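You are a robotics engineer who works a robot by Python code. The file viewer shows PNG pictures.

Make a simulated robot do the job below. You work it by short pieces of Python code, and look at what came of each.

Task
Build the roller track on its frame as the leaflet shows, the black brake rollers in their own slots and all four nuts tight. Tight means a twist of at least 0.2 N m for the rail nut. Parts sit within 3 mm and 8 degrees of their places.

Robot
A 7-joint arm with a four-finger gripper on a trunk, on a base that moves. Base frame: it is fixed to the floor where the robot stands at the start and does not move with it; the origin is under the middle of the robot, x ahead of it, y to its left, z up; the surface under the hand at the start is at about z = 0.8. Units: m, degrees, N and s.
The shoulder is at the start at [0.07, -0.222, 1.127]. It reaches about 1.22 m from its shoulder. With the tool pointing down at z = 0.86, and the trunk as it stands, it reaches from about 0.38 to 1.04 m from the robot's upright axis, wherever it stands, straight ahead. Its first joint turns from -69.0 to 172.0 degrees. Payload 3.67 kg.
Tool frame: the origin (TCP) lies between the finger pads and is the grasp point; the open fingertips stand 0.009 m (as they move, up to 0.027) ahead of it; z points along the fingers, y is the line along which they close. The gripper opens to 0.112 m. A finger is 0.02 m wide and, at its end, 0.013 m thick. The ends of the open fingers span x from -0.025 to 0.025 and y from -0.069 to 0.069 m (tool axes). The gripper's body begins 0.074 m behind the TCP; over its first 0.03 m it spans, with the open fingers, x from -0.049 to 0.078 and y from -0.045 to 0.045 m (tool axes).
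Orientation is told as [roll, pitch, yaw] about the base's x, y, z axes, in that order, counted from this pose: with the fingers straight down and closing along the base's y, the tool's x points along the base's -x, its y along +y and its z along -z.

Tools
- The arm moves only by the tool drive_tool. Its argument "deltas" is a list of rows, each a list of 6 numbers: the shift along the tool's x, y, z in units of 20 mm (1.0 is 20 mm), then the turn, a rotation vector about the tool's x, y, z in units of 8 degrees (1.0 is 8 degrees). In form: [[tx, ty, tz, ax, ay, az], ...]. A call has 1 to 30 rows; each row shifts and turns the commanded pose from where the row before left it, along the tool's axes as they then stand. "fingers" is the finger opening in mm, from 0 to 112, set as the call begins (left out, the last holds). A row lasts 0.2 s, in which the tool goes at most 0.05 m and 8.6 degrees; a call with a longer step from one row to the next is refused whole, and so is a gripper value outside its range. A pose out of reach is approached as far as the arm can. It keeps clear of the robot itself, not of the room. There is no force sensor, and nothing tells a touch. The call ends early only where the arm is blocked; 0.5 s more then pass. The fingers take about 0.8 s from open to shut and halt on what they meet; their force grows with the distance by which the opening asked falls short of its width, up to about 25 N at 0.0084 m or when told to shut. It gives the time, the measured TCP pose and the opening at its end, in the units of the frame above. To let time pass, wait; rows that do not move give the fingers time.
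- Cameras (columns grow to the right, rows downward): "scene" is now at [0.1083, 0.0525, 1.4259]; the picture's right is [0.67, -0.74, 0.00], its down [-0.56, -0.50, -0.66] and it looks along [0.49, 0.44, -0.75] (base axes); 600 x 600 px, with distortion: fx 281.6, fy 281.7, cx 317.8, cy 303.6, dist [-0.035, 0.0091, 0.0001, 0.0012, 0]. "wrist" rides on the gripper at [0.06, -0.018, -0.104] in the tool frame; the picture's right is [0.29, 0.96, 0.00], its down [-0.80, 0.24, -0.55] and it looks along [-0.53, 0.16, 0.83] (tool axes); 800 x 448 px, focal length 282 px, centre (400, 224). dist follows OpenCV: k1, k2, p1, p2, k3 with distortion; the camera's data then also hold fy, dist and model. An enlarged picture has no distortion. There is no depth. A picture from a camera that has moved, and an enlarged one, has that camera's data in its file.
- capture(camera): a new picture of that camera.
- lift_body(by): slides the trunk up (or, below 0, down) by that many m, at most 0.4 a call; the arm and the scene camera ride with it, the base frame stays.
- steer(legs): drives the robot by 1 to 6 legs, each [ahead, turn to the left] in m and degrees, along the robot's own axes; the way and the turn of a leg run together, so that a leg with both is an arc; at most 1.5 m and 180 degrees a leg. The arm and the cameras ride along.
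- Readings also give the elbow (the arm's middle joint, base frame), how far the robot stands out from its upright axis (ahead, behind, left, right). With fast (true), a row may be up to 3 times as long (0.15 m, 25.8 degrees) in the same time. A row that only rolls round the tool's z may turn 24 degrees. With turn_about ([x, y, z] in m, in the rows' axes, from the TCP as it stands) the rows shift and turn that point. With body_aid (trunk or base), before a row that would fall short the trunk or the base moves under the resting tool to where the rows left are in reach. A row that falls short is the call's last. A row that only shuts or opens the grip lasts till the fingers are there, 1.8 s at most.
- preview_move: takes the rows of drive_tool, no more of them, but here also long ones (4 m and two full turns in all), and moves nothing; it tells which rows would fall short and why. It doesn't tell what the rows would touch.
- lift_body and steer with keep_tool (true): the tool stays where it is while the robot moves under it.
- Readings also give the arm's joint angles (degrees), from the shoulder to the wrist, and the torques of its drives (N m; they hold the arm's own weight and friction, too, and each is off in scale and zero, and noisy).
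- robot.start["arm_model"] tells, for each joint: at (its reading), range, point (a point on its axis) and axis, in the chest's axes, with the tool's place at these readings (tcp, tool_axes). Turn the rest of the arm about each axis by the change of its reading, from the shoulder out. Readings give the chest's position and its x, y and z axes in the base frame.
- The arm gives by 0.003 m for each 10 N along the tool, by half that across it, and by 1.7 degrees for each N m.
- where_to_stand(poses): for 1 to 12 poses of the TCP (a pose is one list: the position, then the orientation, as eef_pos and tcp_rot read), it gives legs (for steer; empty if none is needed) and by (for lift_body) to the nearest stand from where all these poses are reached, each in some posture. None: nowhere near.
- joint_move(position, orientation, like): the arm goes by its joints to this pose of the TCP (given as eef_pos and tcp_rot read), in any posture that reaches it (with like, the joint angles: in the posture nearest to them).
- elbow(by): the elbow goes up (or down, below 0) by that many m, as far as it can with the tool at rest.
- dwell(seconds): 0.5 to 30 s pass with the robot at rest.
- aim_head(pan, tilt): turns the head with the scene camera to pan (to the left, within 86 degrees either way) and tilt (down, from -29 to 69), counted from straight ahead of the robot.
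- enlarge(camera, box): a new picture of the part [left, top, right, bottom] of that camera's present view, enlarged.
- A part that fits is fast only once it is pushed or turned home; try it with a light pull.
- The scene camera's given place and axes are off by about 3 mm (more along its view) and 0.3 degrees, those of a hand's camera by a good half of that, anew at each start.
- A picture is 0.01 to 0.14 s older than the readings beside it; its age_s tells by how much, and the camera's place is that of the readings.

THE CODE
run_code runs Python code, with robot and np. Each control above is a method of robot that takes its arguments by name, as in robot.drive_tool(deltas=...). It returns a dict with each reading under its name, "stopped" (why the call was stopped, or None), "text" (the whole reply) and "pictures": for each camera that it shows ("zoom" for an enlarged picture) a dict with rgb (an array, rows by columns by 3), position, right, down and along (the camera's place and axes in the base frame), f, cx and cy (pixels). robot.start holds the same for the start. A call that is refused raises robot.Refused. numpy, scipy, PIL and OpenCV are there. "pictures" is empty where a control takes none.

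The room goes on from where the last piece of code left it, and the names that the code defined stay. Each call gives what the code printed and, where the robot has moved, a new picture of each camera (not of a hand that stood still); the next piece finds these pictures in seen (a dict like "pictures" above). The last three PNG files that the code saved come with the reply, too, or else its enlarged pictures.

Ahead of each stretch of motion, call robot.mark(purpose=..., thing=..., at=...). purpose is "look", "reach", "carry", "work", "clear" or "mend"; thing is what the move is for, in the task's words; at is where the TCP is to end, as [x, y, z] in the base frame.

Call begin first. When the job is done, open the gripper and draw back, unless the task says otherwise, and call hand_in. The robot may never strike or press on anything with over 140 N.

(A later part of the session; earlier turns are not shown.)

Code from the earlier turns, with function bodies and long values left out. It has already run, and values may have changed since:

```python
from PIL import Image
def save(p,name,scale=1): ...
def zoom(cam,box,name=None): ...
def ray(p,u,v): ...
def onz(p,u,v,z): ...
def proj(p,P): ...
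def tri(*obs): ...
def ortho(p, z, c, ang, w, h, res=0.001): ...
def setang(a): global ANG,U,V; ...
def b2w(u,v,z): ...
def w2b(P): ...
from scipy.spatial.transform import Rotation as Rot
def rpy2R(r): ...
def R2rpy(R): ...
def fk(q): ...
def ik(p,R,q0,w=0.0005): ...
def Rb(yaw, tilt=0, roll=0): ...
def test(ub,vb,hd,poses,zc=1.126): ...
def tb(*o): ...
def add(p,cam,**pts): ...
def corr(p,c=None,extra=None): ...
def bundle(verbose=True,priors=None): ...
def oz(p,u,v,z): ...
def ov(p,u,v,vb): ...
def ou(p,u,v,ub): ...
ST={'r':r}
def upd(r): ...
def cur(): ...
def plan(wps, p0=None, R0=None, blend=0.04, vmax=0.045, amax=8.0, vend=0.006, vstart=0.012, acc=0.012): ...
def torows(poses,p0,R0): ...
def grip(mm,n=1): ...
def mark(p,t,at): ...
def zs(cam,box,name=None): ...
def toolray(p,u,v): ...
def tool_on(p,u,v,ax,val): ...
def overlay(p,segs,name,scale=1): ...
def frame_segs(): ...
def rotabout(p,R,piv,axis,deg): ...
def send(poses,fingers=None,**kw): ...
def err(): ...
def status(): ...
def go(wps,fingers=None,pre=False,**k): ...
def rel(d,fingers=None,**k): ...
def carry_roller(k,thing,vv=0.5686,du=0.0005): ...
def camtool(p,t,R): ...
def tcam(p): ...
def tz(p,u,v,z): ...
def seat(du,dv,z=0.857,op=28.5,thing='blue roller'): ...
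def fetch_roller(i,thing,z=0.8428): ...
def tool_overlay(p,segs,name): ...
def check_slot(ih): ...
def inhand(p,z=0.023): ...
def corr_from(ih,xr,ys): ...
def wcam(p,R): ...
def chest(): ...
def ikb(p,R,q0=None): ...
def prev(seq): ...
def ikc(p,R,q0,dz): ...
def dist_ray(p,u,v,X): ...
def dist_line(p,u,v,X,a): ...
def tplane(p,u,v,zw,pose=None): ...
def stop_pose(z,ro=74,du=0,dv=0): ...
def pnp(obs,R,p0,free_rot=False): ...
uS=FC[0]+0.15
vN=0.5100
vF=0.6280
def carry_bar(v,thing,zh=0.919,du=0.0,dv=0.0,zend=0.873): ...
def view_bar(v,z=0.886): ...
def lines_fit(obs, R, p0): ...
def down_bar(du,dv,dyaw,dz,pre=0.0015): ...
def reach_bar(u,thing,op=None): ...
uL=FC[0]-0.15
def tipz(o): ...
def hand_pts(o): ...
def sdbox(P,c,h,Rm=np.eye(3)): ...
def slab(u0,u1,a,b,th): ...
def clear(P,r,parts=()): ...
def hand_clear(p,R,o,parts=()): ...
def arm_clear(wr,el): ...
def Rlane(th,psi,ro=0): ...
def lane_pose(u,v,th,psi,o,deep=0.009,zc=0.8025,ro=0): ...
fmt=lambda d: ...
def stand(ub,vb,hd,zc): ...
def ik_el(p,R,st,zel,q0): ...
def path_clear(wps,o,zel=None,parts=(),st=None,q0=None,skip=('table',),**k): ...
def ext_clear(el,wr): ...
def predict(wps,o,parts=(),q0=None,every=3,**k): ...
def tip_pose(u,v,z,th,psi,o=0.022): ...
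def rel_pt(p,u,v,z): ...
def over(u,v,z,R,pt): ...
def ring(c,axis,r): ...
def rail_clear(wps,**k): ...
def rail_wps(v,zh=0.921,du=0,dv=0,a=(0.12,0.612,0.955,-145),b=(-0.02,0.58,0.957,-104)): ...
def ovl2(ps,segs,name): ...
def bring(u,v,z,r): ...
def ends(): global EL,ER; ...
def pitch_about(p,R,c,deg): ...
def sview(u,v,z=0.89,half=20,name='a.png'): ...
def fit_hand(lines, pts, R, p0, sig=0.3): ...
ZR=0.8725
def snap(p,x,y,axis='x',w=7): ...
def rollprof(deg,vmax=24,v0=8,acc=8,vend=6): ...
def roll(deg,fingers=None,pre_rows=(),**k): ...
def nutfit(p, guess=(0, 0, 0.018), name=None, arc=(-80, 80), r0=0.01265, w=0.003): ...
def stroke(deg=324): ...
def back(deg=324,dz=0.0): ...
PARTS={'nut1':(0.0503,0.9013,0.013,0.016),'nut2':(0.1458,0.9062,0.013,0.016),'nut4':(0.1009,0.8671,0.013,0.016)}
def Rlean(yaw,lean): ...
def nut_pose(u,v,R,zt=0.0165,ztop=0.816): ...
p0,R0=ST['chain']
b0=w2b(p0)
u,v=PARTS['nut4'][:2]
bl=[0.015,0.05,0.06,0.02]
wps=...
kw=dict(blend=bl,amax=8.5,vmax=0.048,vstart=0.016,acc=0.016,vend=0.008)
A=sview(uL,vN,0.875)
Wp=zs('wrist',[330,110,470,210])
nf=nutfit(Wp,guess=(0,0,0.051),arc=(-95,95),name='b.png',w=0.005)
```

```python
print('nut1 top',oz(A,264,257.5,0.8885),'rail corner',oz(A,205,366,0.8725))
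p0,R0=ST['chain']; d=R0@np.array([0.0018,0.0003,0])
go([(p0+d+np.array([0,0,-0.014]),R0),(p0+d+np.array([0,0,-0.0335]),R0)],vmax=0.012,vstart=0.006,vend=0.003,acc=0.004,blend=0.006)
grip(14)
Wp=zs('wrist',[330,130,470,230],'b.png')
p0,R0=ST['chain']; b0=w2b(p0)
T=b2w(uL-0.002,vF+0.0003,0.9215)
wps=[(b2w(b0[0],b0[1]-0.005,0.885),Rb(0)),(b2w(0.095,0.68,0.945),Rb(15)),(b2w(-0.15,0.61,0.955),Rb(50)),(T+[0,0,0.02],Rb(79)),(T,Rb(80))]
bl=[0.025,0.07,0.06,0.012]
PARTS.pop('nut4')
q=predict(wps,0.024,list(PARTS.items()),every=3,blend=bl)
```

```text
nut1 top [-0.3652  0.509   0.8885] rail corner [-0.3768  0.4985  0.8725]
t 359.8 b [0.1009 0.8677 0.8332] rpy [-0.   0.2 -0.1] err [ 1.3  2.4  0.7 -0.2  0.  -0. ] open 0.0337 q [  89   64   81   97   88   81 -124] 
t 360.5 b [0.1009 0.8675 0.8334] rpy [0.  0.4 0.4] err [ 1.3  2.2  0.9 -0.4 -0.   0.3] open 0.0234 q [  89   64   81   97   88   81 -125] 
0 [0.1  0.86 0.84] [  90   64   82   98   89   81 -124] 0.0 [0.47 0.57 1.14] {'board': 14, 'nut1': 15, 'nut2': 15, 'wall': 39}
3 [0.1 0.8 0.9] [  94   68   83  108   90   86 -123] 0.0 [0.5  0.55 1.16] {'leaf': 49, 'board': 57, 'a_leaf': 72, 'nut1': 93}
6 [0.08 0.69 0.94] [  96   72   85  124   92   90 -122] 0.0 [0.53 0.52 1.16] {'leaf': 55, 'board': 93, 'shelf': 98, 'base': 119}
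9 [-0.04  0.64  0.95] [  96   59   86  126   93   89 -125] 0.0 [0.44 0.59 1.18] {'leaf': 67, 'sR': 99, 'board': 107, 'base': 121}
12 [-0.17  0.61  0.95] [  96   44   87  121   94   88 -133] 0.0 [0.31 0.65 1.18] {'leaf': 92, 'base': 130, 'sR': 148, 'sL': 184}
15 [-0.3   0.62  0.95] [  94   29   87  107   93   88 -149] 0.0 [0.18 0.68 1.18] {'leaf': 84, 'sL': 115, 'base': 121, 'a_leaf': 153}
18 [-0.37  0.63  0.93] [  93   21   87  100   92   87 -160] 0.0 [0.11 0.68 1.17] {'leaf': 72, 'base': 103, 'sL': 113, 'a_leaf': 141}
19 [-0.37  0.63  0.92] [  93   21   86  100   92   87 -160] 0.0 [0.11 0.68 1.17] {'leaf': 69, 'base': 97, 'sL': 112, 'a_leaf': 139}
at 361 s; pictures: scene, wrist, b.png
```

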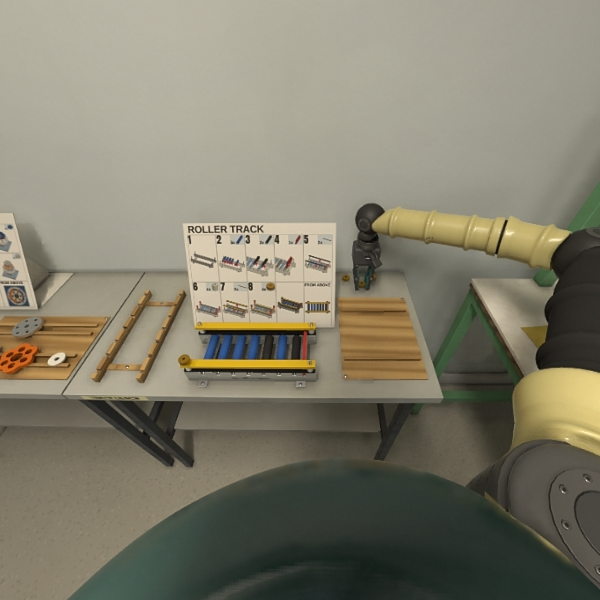

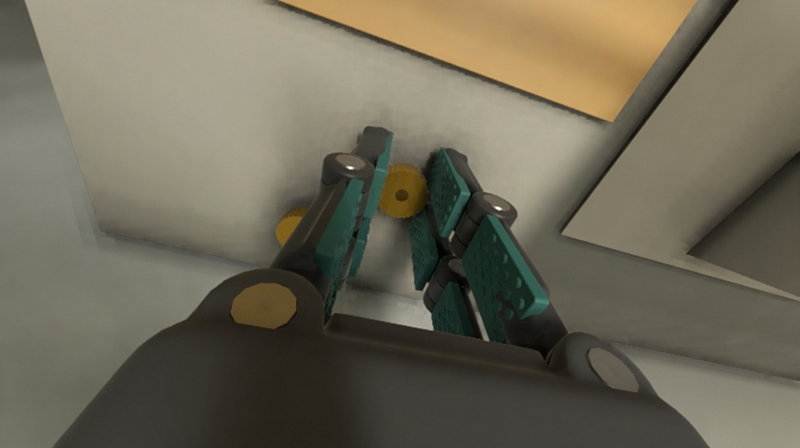

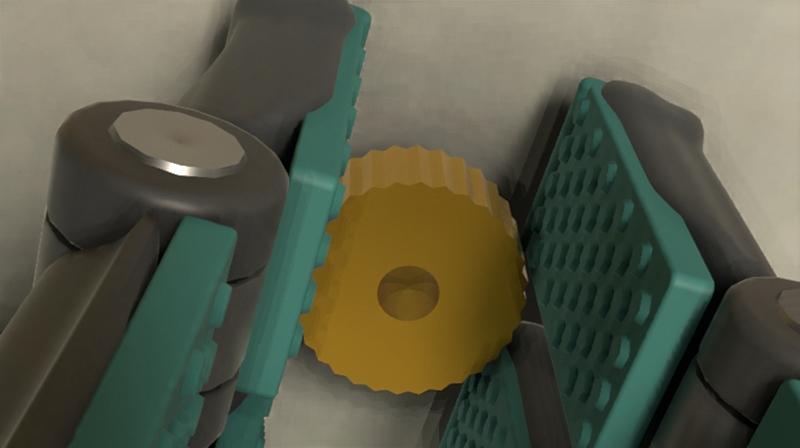

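```python
mark('carry','knurled nut',T-[0,0,0.011])
go(wps,blend=bl,vstart=0.010,vend=0.004)
print(ST['r']['joint torques'])
A=sview(uL,vF)
Wp=zs('wrist',[330,130,470,230],'b.png')
```

```text
t 365.2 b [-0.3627  0.6271  0.9188] rpy [-0.1  0.3 80.2] err [ 3.5 -1.2 -2.7  0.  -0.3  0.3] open 0.0234 q [  93   22   86  100   92   87 -160] 
[46.84, -1.58, 20.86, 0.93, -0.03, 0.02, -0.05]
at 365 s; pictures: scene, wrist, a.png, b.png
```

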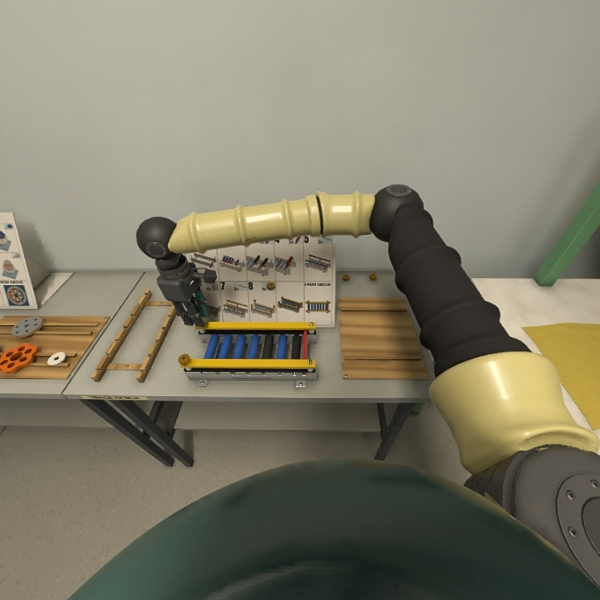

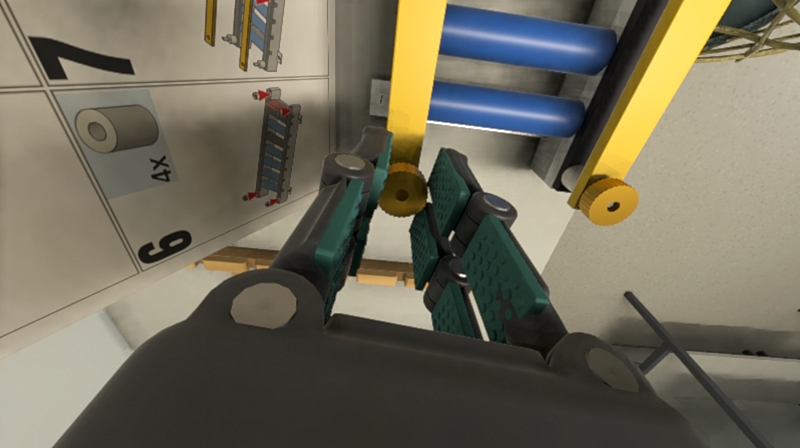

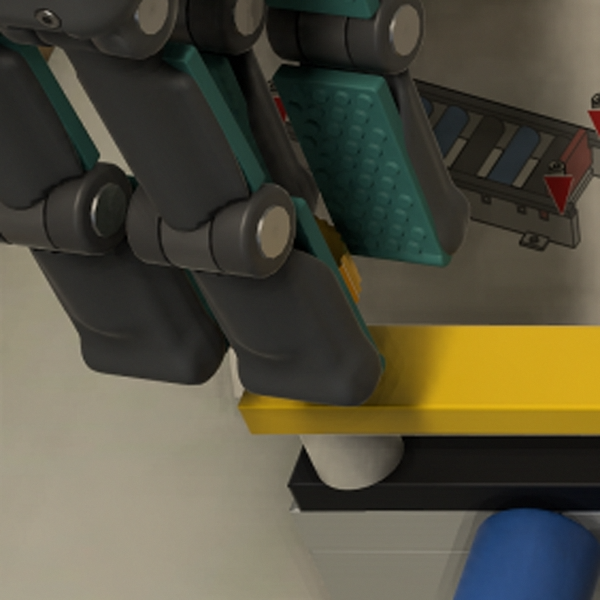

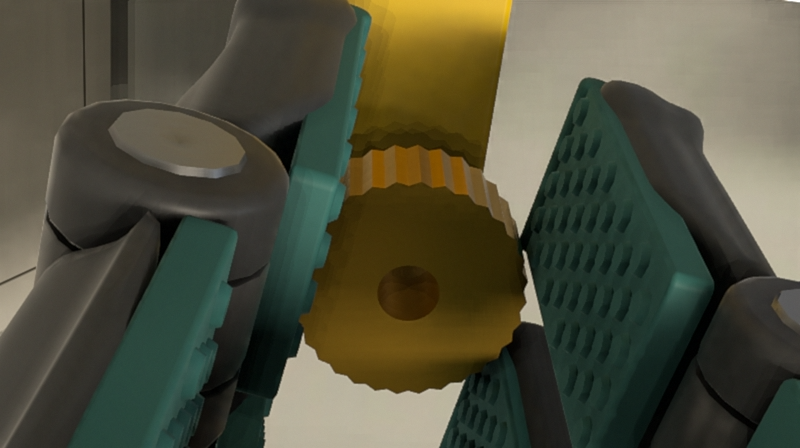

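```python
Wa=zs('wrist',[340,0,500,160],'a.png')
Wb=zs('wrist',[560,0,760,160],'b.png')
Wc=zs('wrist',[550,160,670,235],'c.png')
```

```text
at 365 s; pictures: a.png, b.png, c.png
```

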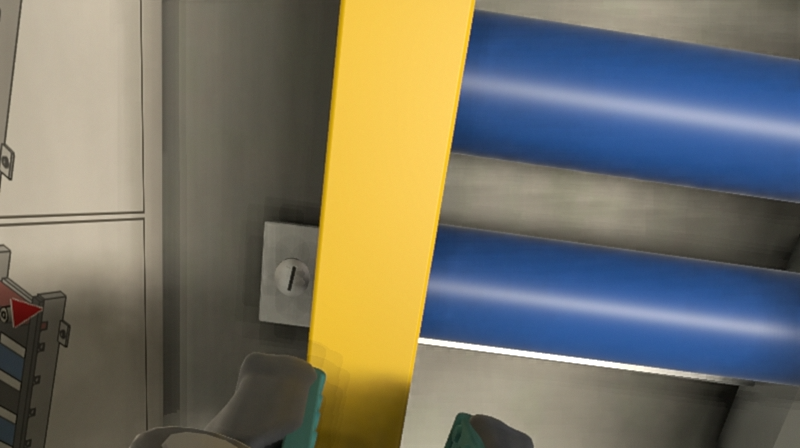

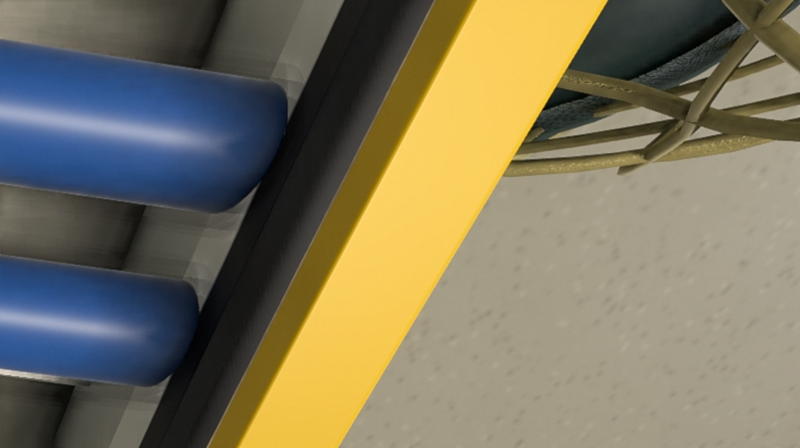

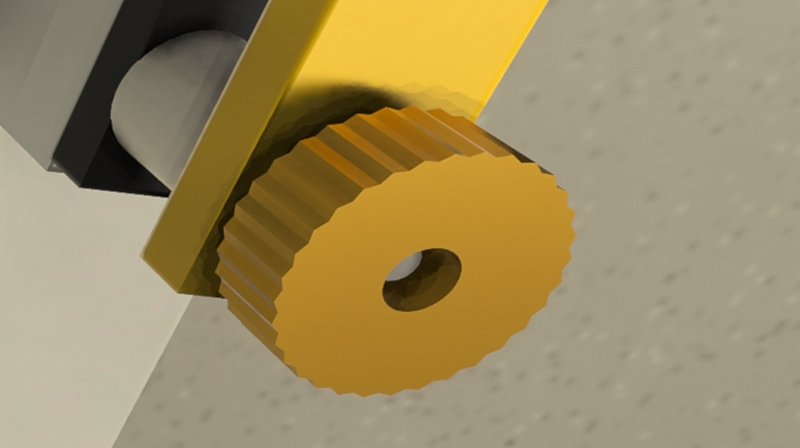

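```python
t0,R0=ST['chain']
lines=[(Wa,*snap(Wa,340,3),'v',vF+0.01,ZR),(Wa,*snap(Wa,309,335),'v',vF+0.01,ZR),(Wa,*snap(Wa,474,3),'v',vF-0.01,ZR),(Wa,*snap(Wa,402,440),'v',vF-0.01,ZR),
 (Wb,*snap(Wb,474,3),'v',vN+0.01,ZR),(Wb,*snap(Wb,240,443),'v',vN+0.01,ZR),(Wb,*snap(Wb,604,3),'v',vN-0.01,ZR),(Wb,*snap(Wb,342,443),'v',vN-0.01,ZR)]
pts=[(Wc,422,280,(uL,vN,0.8885)),(Wc,180,293,(uL-0.012,vN+0.01,ZR))]
t,Rr=fit_hand(lines,pts,R0,t0)
c=tz(Wp,408,293,0.016); print(c,'nut top',w2b(t+Rr@c).round(4),'bottom',w2b(t+Rr@(c+[0,0,0.016])).round(4),'stud',uL,vF)
```

```text
res [-0.   0.1  0.   0.2 -0.4 -0.4  0.2  0.1 -0.   0.5  0.  -0.5] x [ 1.99 -0.83 -3.36  0.15  0.05  0.07]
[-0.0001  0.0002  0.016 ] nut top [-0.3643  0.6273  0.9021] bottom [-0.3643  0.6274  0.8861] stud -0.36419999999999997 0.628
at 365 s; pictures: none, as the robot has not moved
```

```python
def seat_nut(du,dv,d1=0.0055,d2=0.005):
    p0,R0=ST['chain']; tq0=np.array(ST['r']['joint torques']); e0=err()[2]
    go([(p0+b2w(du,dv,-0.0003),R0),(p0+b2w(du,dv,-d1),R0)],vend=0.0015,vstart=0.0008,acc=0.0006,vmax=0.002,blend=0.0001)
    tq=np.array(ST['r']['joint torques']); print((tq-tq0).round(1),round(err()[2]-e0,1))
    if tq[0]-tq0[0]>-4.0:
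        rel((0,0,-d2),vend=0.001,vstart=0.0015,acc=0.0006,vmax=0.002)
        tq=np.array(ST['r']['joint torques']); print((tq-tq0).round(1),round(err()[2]-e0,1))
seat_nut(0.0001,0.0006)
A2=sview(uL,vF)
Wp2=zs('wrist',[330,130,470,230],'b.png')
Wc2=zs('wrist',[550,160,670,235],'c.png')
```

```text
t 366.6 b [-0.3648  0.629   0.9149] rpy [ 0.   0.4 80.1] err [ 1.3  0.1 -1.1 -0.1 -0.4  0. ] open 0.0234 q [  92   22   86  100   92   87 -160] 
[-1.4  0.6 -0.5 -1.  -0.3 -0.1 -0.1] 1.6
t 367.5 b [-0.365   0.6264  0.9109] rpy [ 0.1  0.4 80.1] err [ 1.1 -2.5 -0.1 -0.2 -0.4  0. ] open 0.0234 q [  92   22   86  100   92   87 -160] 
[-3.  -1.  -1.6 -1.2 -0.3 -0.6 -0.2] 2.6
at 368 s; pictures: scene, wrist, a.png, b.png, c.png
```

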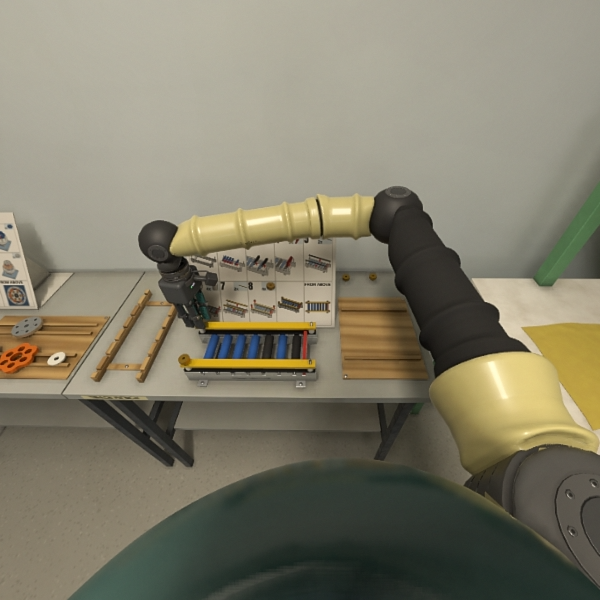

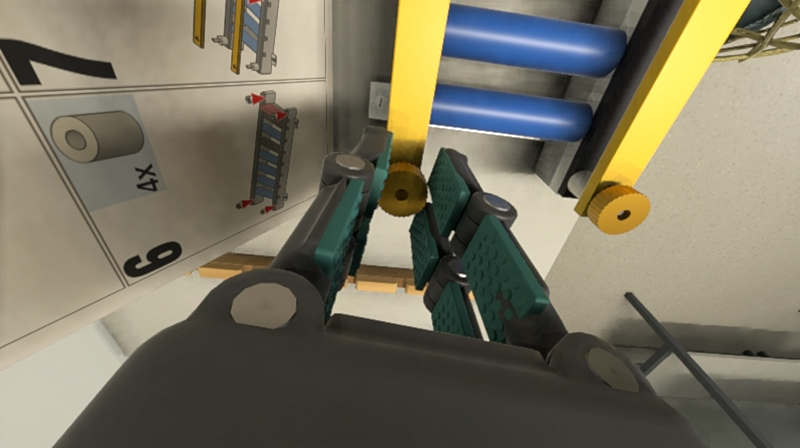

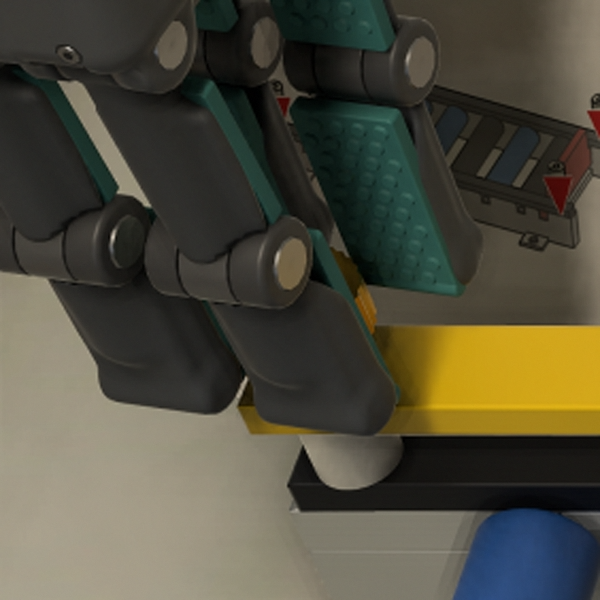

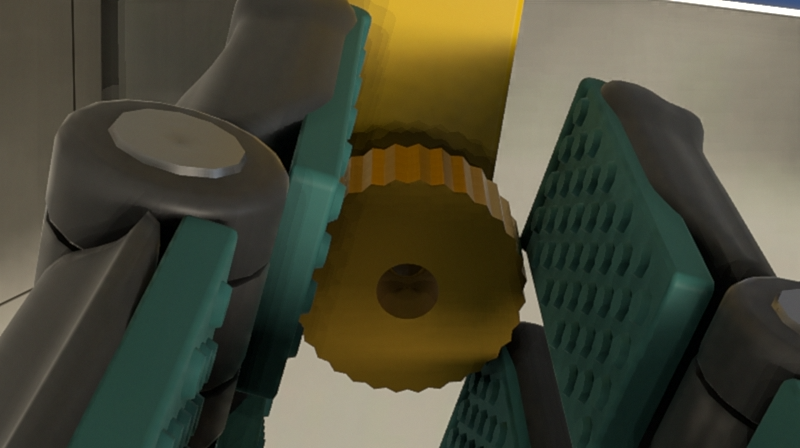

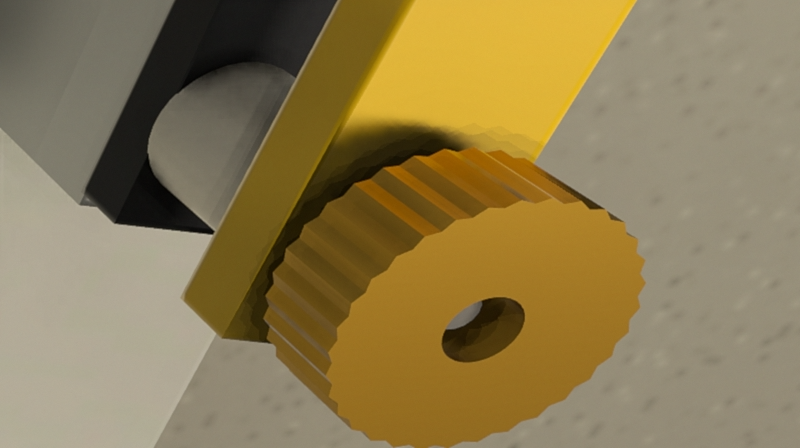

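```python
def screw(deg=324,nmax=7):
    pics=[]
    r=roll(deg); print('  j7 torque',r['joint torques'][6],r['joint torques'][0])
    for i in range(nmax-1):
        if r['stopped'] or (r['joint torques'][6]>0.25 and err()[5]>0.6): break
        pics.append(back(deg,0.0009))
        if ST['r']['stopped']: break
        r=stroke(deg)
    if pics: Image.fromarray(np.hstack([w['rgb'][80:420,260:560] for w in pics]).astype(np.uint8)).save('a.png')
    print(r['joint torques'],err().round(1),w2b(np.array(r['elbow'])).round(2))
    return r
mark('work','knurled nut',ST['chain'][0]-[0,0,0.004])
r=screw(324,6)
Wq1=zs('wrist',[362,158,442,222],'b.png')
```

```text
t 371.2 b [-0.3639  0.628   0.9104] rpy [  0.3   0.1 116. ] err [ 2.2 -0.9 -0.6 -0.2 -0.2 -0.1] open 0.0234 q [ 96  21  81 100  95  83 164] 
  j7 torque -0.2 44.18
t 375.5 b [-0.3649  0.6289  0.9083] rpy [-0.1  0.4 80.2] err [ 1.2  0.  -1.8  0.  -0.4  0.3] open 0.0316 q [  93   21   85  100   92   86 -160] 
  nut (array([0.0007, 0.0006, 0.0159]), 190, np.float64(0.13)) j7 torque -0.14
t 379.7 b [-0.3648  0.6283  0.907 ] rpy [  0.3   0.1 116. ] err [ 1.3 -0.6 -3.1 -0.2 -0.2 -0.1] open 0.0238 q [ 98  21  79 100  96  81 164] 
  j7 torque -0.33 q7 163.9 stopped None
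t 384.5 b [-0.364   0.629   0.9079] rpy [ 0.2  0.2 80.2] err [ 2.1  0.1 -1.3 -0.2 -0.2  0.2] open 0.0318 q [  93   22   85  100   92   86 -160] 
  nut (array([-0.0006,  0.0007,  0.0156]), 190, np.float64(0.14)) j7 torque -0.11
t 388.6 b [-0.3657  0.6279  0.9067] rpy [  0.4   0.2 116.1] err [ 0.4 -1.  -2.5 -0.3 -0.4  0. ] open 0.0232 q [ 98  21  79 100  96  81 164] 
  j7 torque -0.06 q7 163.7 stopped None
t 392.8 b [-0.3661  0.6279  0.9071] rpy [-0.   0.3 80.6] err [-0.  -1.  -1.2 -0.1 -0.3  0.5] open 0.0325 q [  93   21   85  100   92   86 -160] 
  nut (array([0.0002, 0.0003, 0.0159]), 190, np.float64(0.13)) j7 torque -0.19
t 397.0 b [-0.3644  0.6286  0.9046] rpy [  0.2   0.  116.4] err [ 1.7 -0.3 -3.7 -0.2 -0.1  0.3] open 0.023 q [ 98  21  79 100  96  81 164] 
  j7 torque -0.22 q7 163.5 stopped None
t 401.4 b [-0.3642  0.6287  0.9054] rpy [ 0.1  0.1 80.4] err [ 1.9 -0.2 -2.  -0.1 -0.1  0.4] open 0.0319 q [  93   22   85  100   92   86 -160] 
  nut (array([-0.0006,  0.0008,  0.0152]), 190, np.float64(0.15)) j7 torque -0.06
t 405.6 b [-0.3644  0.6284  0.9055] rpy [  0.2   0.2 117.2] err [ 1.7 -0.5 -1.9 -0.1 -0.3  1.1] open 0.0237 q [100  21  77 100  97  80 162] 
  j7 torque 0.43 q7 162.5 stopped None
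[47.35, 0.2, 20.6, -1.72, 0.16, -0.12, 0.43] [ 1.7 -0.5 -1.9 -0.1 -0.3  1.1] [0.11 0.67 1.21]
at 406 s; pictures: scene, wrist, a.png, b.png
```

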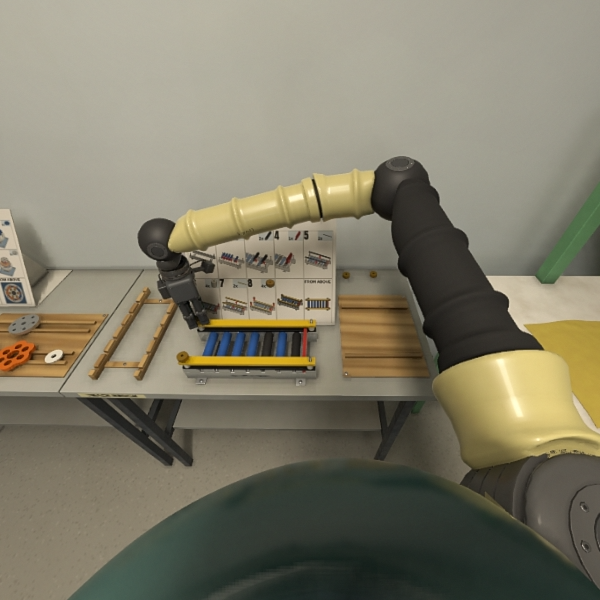

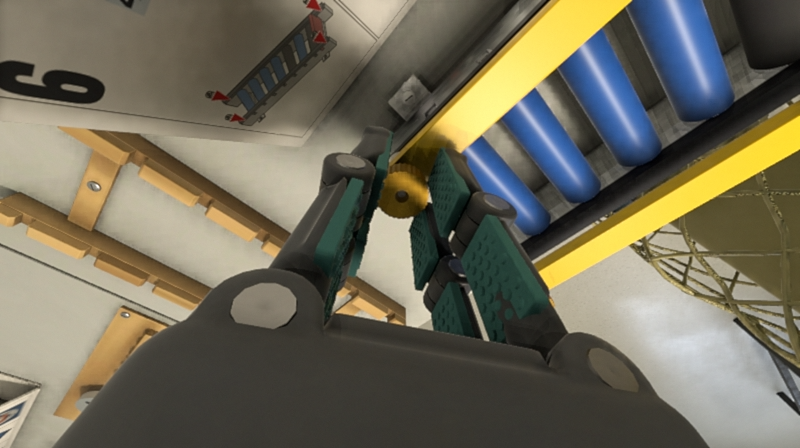

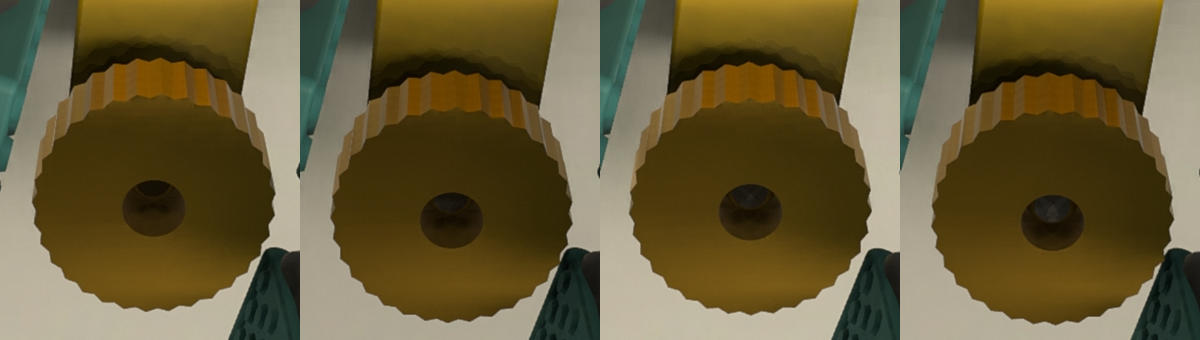

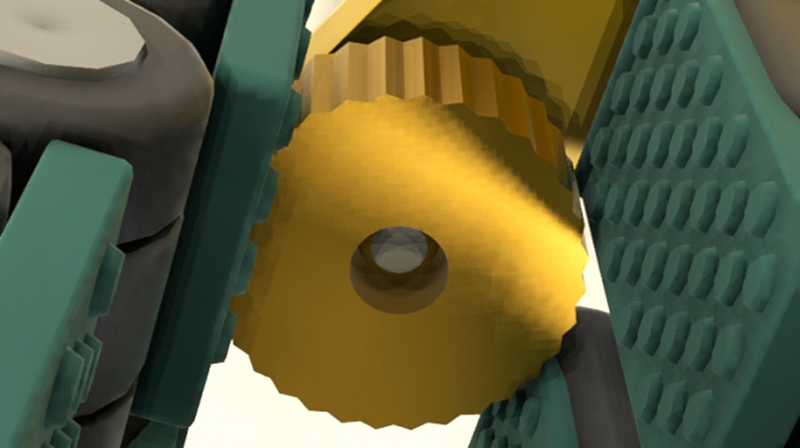

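```python
p0,R0=ST['chain']; b0=w2b(p0)
u,v=PARTS['nut1'][:2]
Rk=Rlean(0,3.5); ph=nut_pose(u-0.001,v-0.002,Rk,zt=0.049); pk=nut_pose(u,v,Rk,0.016)
wps=[(b2w(b0[0],b0[1],0.945),Rb(128)),(b2w(-0.12,0.61,0.955),Rb(200)),(b2w(0.11,0.68,0.95),Rb(277)),(b2w(0.10,0.885,0.895),Rlean(-8,3.5)),(ph,Rk)]
bl=[0.015,0.05,0.06,0.03]
kw=dict(blend=bl,amax=8.55,vmax=0.049,vstart=0.018,acc=0.018,vend=0.009)
print(len(plan(wps,*ST['chain'],**kw)))
q=predict(wps,0.033,list(PARTS.items()),every=2,**kw)
go(wps,pre=True,**kw)
```

```text
32
0 [-0.37  0.63  0.92] [100  21  78 100  98  80 160] 0.0 [0.11 0.67 1.21] {'leaf': 59, 'sL': 88, 'base': 90, 'a_leaf': 162}
2 [-0.35  0.63  0.95] [101  23  80 102  99  82 146] 0.0 [0.13 0.67 1.23] {'leaf': 74, 'sL': 96, 'base': 119, 'a_leaf': 173}
4 [-0.29  0.62  0.95] [102  29  80 109  98  83 130] 0.0 [0.19 0.67 1.22] {'leaf': 81, 'sL': 106, 'base': 122, 'a_leaf': 174}
6 [-0.23  0.62  0.95] [102  36  80 115  98  84 113] 0.0 [0.24 0.66 1.22] {'leaf': 90, 'base': 126, 'sL': 128, 'sR': 174}
8 [-0.18  0.61  0.95] [102  42  81 120  97  85  95] 0.0 [0.3  0.65 1.21] {'leaf': 99, 'base': 130, 'sR': 144, 'sL': 159}
10 [-0.12  0.61  0.95] [102  49  81 124  97  86  76] 0.0 [0.36 0.63 1.21] {'leaf': 95, 'sR': 126, 'base': 131, 'board': 149}
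12 [-0.07  0.63  0.95] [102  56  81 126  96  87  55] 0.0 [0.41 0.61 1.2 ] {'leaf': 80, 'sR': 108, 'board': 119, 'base': 127}
14 [-0.02  0.64  0.95] [102  62  81 127  96  88  33] 0.0 [0.46 0.58 1.19] {'leaf': 66, 'sR': 104, 'board': 105, 'shelf': 123}
16 [0.03 0.66 0.95] [102  68  81 127  95  89  10] 0.0 [0.5  0.55 1.18] {'leaf': 56, 'shelf': 101, 'board': 104, 'sR': 118}
18 [0.08 0.67 0.95] [102  73  81 126  94  90 -12] 0.0 [0.54 0.51 1.17] {'leaf': 70, 'shelf': 91, 'board': 102, 'base': 131}
20 [0.11 0.7  0.94] [102  75  81 123  93  90 -34] 0.0 [0.55 0.5  1.16] {'leaf': 76, 'shelf': 91, 'board': 96, 'base': 136}
22 [0.11 0.75 0.93] [101  72  80 117  92  89 -54] 0.0 [0.53 0.52 1.16] {'leaf': 60, 'board': 84, 'shelf': 97, 'a_leaf': 119}
24 [0.1  0.79 0.92] [ 99  70  79 111  90  87 -74] 0.0 [0.51 0.54 1.16] {'leaf': 50, 'board': 71, 'a_leaf': 90, 'shelf': 106}
26 [0.1  0.84 0.91] [ 98  67  79 105  90  85 -95] 0.0 [0.5  0.55 1.16] {'leaf': 48, 'board': 58, 'wall': 66, 'a_leaf': 71}
28 [0.1  0.88 0.89] [  97   64   79   98   89   83 -114] 0.0 [0.47 0.57 1.16] {'wall': 24, 'a_wall': 40, 'board': 53, 'nut1': 54}
30 [0.06 0.89 0.87] [  95   59   78   95   89   81 -121] 0.0 [0.44 0.6  1.15] {'wall': 13, 'leaf': 25, 'nut1': 26, 'a_wall': 27}
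31 [0.05 0.9  0.86] [  95   58   78   94   89   80 -122] 0.0 [0.43 0.6  1.15] {'wall': 12, 'leaf': 20, 'a_leaf': 22, 'nut1': 22}
32 every row is in reach
at 406 s; pictures: scene, wrist
```

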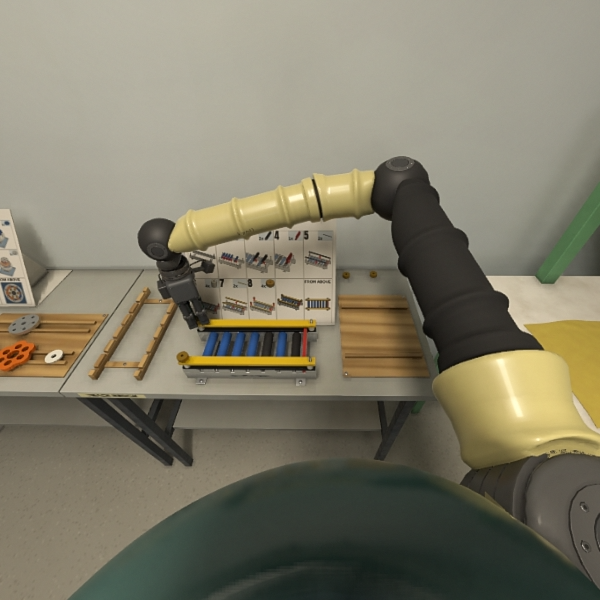

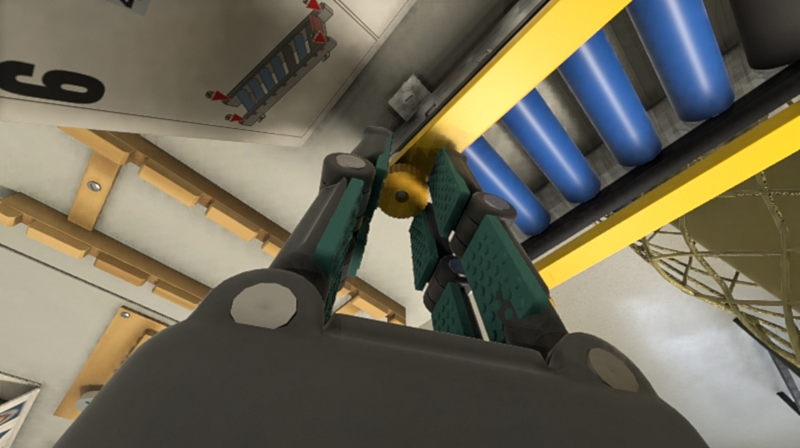

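```python
def lift_off(dyaw=20,dz=0.036):
    p0,R0=ST['chain']; mark('clear','knurled nut',p0+[0,0,dz])
    poses=[(p0,R0)]+[(p0+np.array([0,0,dz*f]),Rot.from_euler('z',dyaw*f,degrees=True).as_matrix()@R0) for f in (0.25,0.65,1.0)]
    r=send(poses,33); status()
lift_off(20)
wps=wps[1:]; kw['blend']=bl[1:]; kw['vstart']=0.016; kw['vend']=0.006
print(len(plan(wps,*ST['chain'],**kw)))
mark('reach','knurled nut',pk)
go(wps,**kw)
A=sview(uL,vF,0.875)
Wp=zs('wrist',[330,110,470,210]); nf=nutfit(Wp,guess=(0,0,0.049),arc=(-95,95),name='b.png',w=0.005); print(nf)
```

```text
t 407.1 b [-0.3655  0.6282  0.9405] rpy [  0.3   0.3 136.6] err [ 0.6 -0.7 -2.9  0.  -0.4  0.5] open 0.0326 q [101  21  80 100  99  82 143] 
30
t 413.6 b [0.0485 0.9    0.8641] rpy [-0.2 -3.1  0.4] err [-0.8  3.7 -0.8 -0.4 -0.2  0.3] open 0.0326 q [  94   58   78   94   89   80 -122] 
(array([ 0.0037, -0.002 ,  0.0434]), 190, np.float64(0.15))
at 414 s; pictures: scene, wrist, a.png, b.png
```

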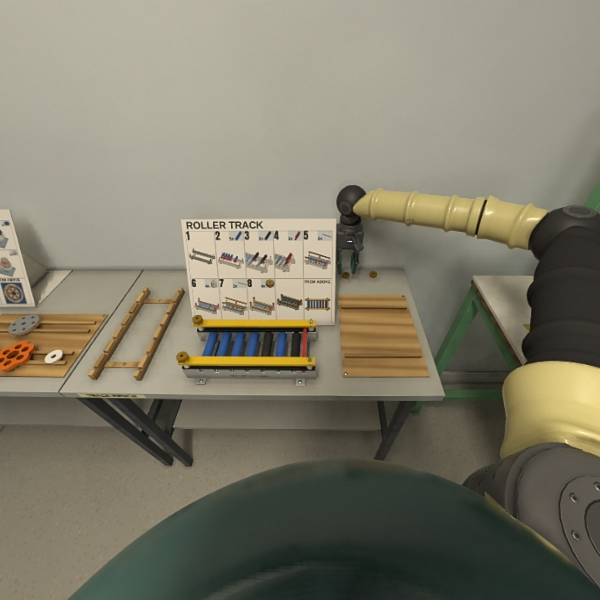

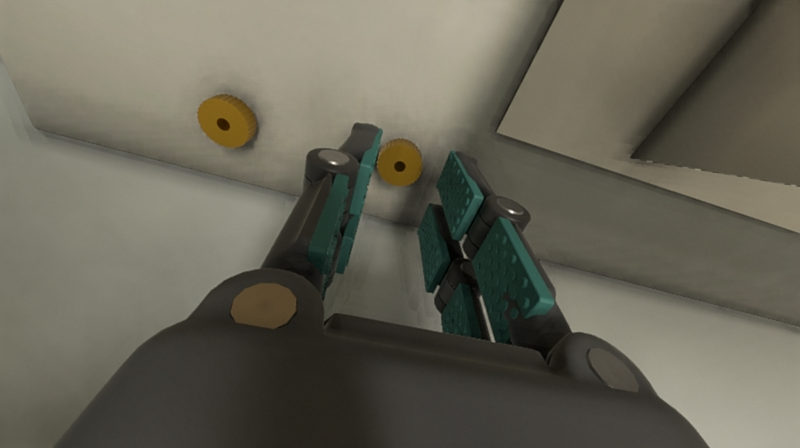

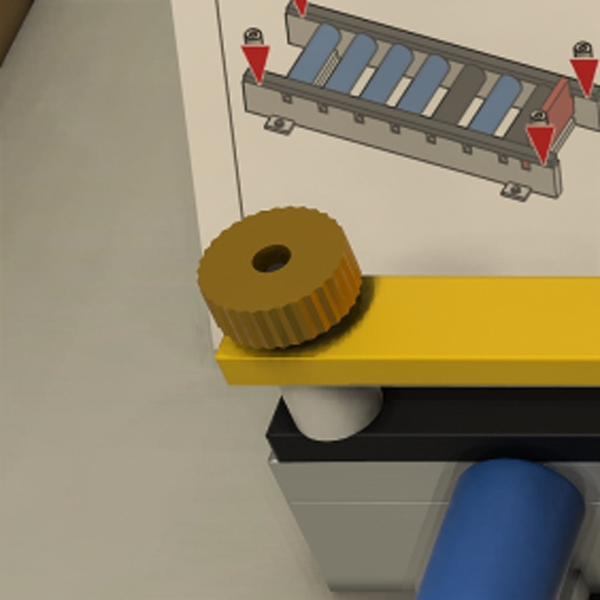

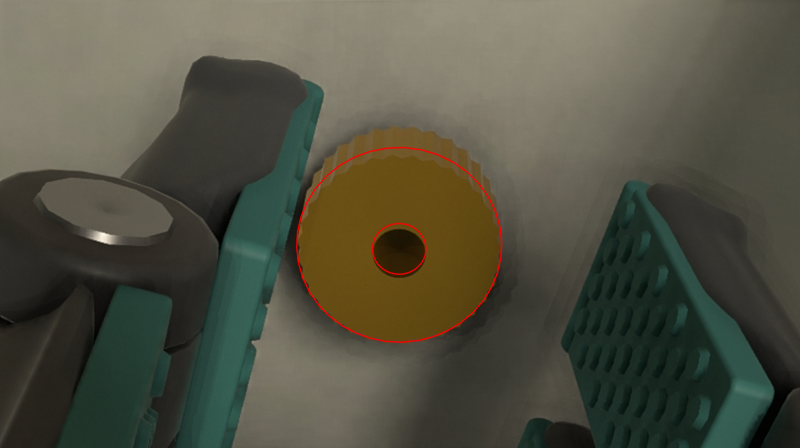

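```python
c=tz(Wp,399.5,253,0.047); print(c)
W2=zs('wrist',[180,85,280,160],'a.png')
p0,R0=ST['chain']; d=R0@np.array([c[0],c[1]-0.0002,0])
pk=p0+d+R0[:,2]*(0.047-0.016)
print(fmt(hand_clear(pk+b2w(0,0.003,0),R0,0.033,[])))
go([(p0+d+R0[:,2]*0.012,R0),(pk,R0)],vmax=0.012,vstart=0.006,vend=0.003,acc=0.004,blend=0.006)
print(ST['r']['joint torques'])
grip(14)
print(ST['r']['joint torques'])
Wp=zs('wrist',[330,130,470,230],'b.png')
p0,R0=ST['chain']; b0=w2b(p0)
PARTS.pop('nut1')
T=b2w(uS-0.0012,vF+0.0005,0.9205)
wps=[(b2w(b0[0]+0.005,b0[1]-0.003,0.865),R0),(b2w(0.10,0.86,0.895),Rlean(6,2.5)),(b2w(0.09,0.67,0.94),Rb(30)),(T+b2w(0.01,0,0.022),Rb(57)),(T,Rb(60))]
bl=[0.015,0.03,0.06,0.012]
q=predict(wps,0.024,list(PARTS.items()),every=2,blend=bl)
```

```text
[ 0.0018 -0.0014  0.047 ]
{'table': 5, 'wall': 9, 'base': 16, 'leaf': 19}
t 415.1 b [0.0532 0.899  0.8348] rpy [-0.2 -3.1  0.4] err [ 2.3  2.6  0.9 -0.4 -0.2  0.3] open 0.0326 q [  92   58   79   93   87   79 -122] 
[39.13, -2.07, 20.63, 0.84, 0.1, -0.06, -0.01]
t 415.9 b [0.0532 0.8989 0.8349] rpy [-0.2 -3.4  0.4] err [ 2.4  2.5  1.  -0.1 -0.2  0.3] open 0.0231 q [  92   58   79   94   87   79 -122] 
[39.81, -3.57, 20.51, 1.98, -0.15, -0.02, -0.24]
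0 [0.05 0.9  0.85] [  92   59   79   94   87   79 -122] 0.0 [0.43 0.6  1.14] {'wall': 13, 'leaf': 17, 'a_leaf': 19, 'a_wall': 26}
2 [0.08 0.87 0.88] [  95   63   80   99   89   83 -126] 0.0 [0.47 0.58 1.15] {'wall': 34, 'board': 41, 'leaf': 43, 'a_wall': 47}
4 [0.1  0.8  0.91] [  97   69   81  110   90   86 -131] 0.0 [0.51 0.54 1.16] {'leaf': 45, 'board': 61, 'a_leaf': 78, 'nut2': 100}
6 [0.09 0.71 0.93] [  99   73   82  121   92   89 -134] 0.0 [0.53 0.52 1.16] {'leaf': 55, 'board': 82, 'shelf': 100, 'base': 114}
8 [0.04 0.66 0.94] [ 100   69   82  127   94   89 -138] 0.0 [0.51 0.54 1.17] {'leaf': 64, 'board': 92, 'shelf': 104, 'base': 112}
10 [-0.04  0.63  0.94] [  99   60   83  127   94   88 -144] 0.0 [0.44 0.59 1.18] {'leaf': 70, 'board': 98, 'sR': 106, 'base': 115}
12 [-0.06  0.63  0.93] [  98   56   83  126   93   87 -147] 0.0 [0.42 0.61 1.17] {'leaf': 67, 'board': 93, 'base': 100, 'sR': 103}
13 [-0.07  0.63  0.92] [  97   56   82  126   92   86 -148] 0.0 [0.41 0.61 1.17] {'leaf': 64, 'board': 90, 'base': 95, 'sR': 102}
at 416 s; pictures: scene, wrist, a.png, b.png
```

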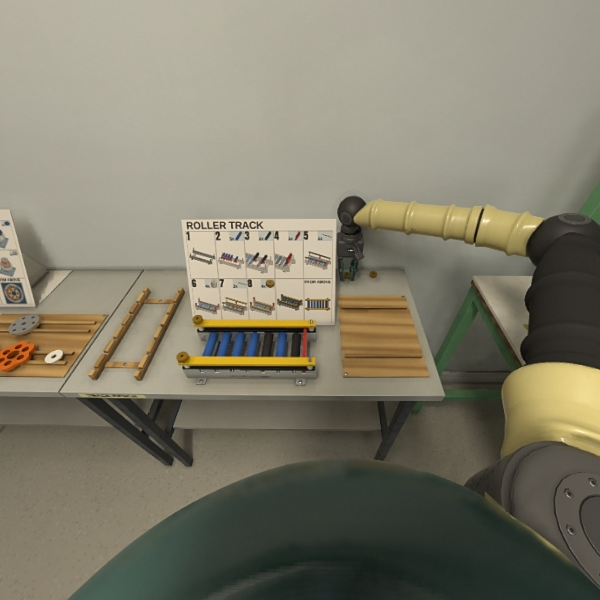

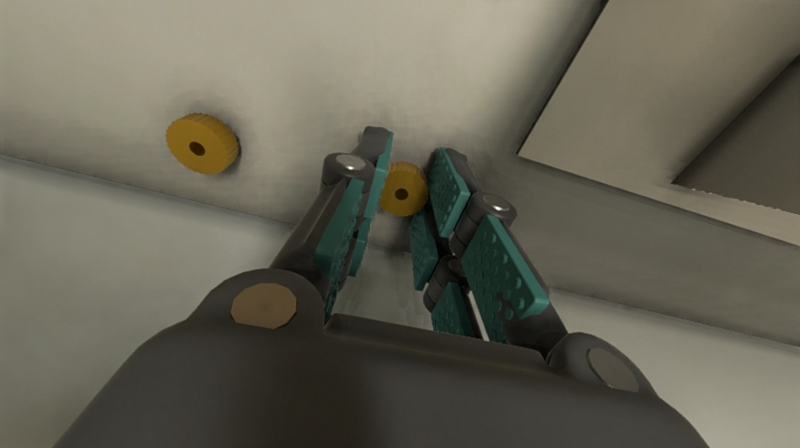

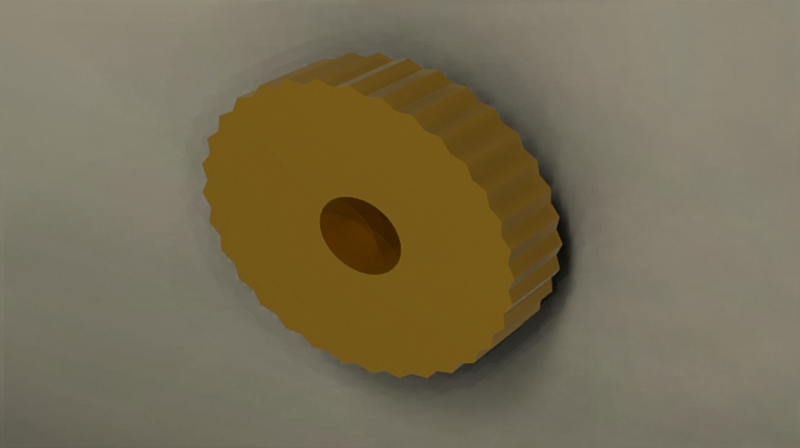

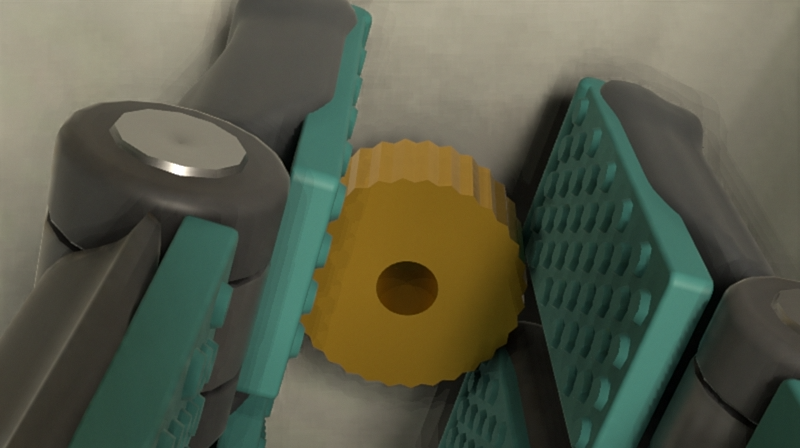

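```python
print('nut2',rel_pt(W2,360.5,235.5,0.816))
T=b2w(uS-0.0012,vF+0.0005,0.922)
wps=[(b2w(b0[0]+0.005,b0[1]-0.003,0.865),R0),(b2w(0.10,0.86,0.895),Rlean(8,2.5)),(b2w(0.09,0.67,0.94),Rb(42)),(T+b2w(0.01,0,0.022),Rb(69)),(T,Rb(72))]
mark('carry','knurled nut',T-[0,0,0.011])
go(wps,blend=bl,vstart=0.008,vend=0.004,vmax=0.04)
print(ST['r']['joint torques'])
A=sview(uS,vF)
Wp=zs('wrist',[330,130,470,230],'b.png')
```

```text
nut2 [0.1459 0.9068 0.816 ]
t 419.9 b [-0.066   0.63    0.9215] rpy [-0.1  0.3 72.4] err [-0.6  1.5 -0.5  0.  -0.3  0.4] open 0.0231 q [  99   56   82  126   94   87 -160] 
[34.06, -5.93, 18.29, 0.28, 0.17, 0.11, -0.03]
at 420 s; pictures: scene, wrist, a.png, b.png
```

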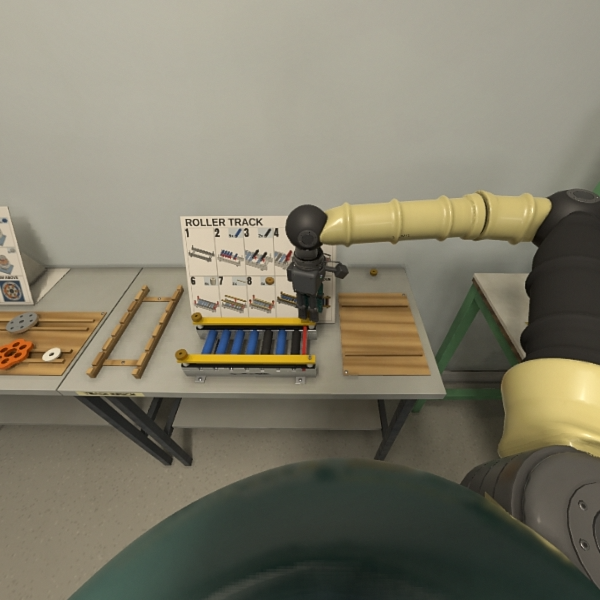

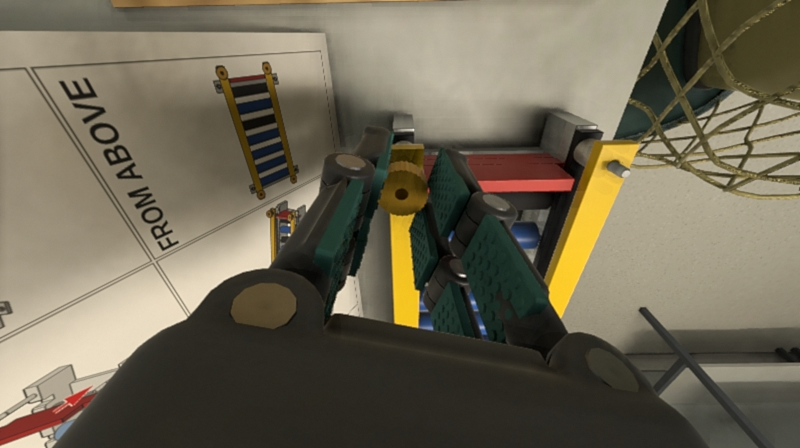

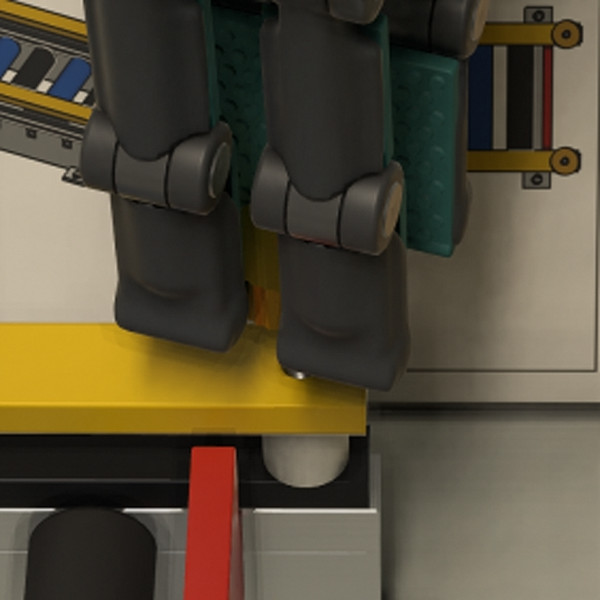

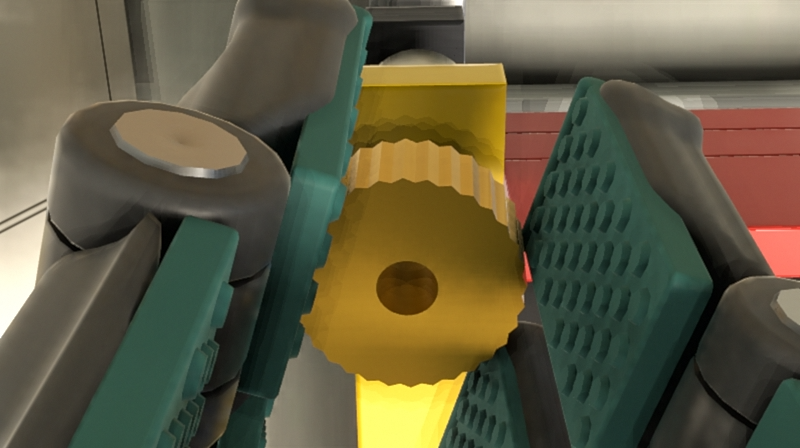

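```python
Wa=zs('wrist',[550,120,670,195],'a.png')
Wb=zs('wrist',[370,250,610,335],'b.png')
```

```text
at 420 s; pictures: a.png, b.png
```

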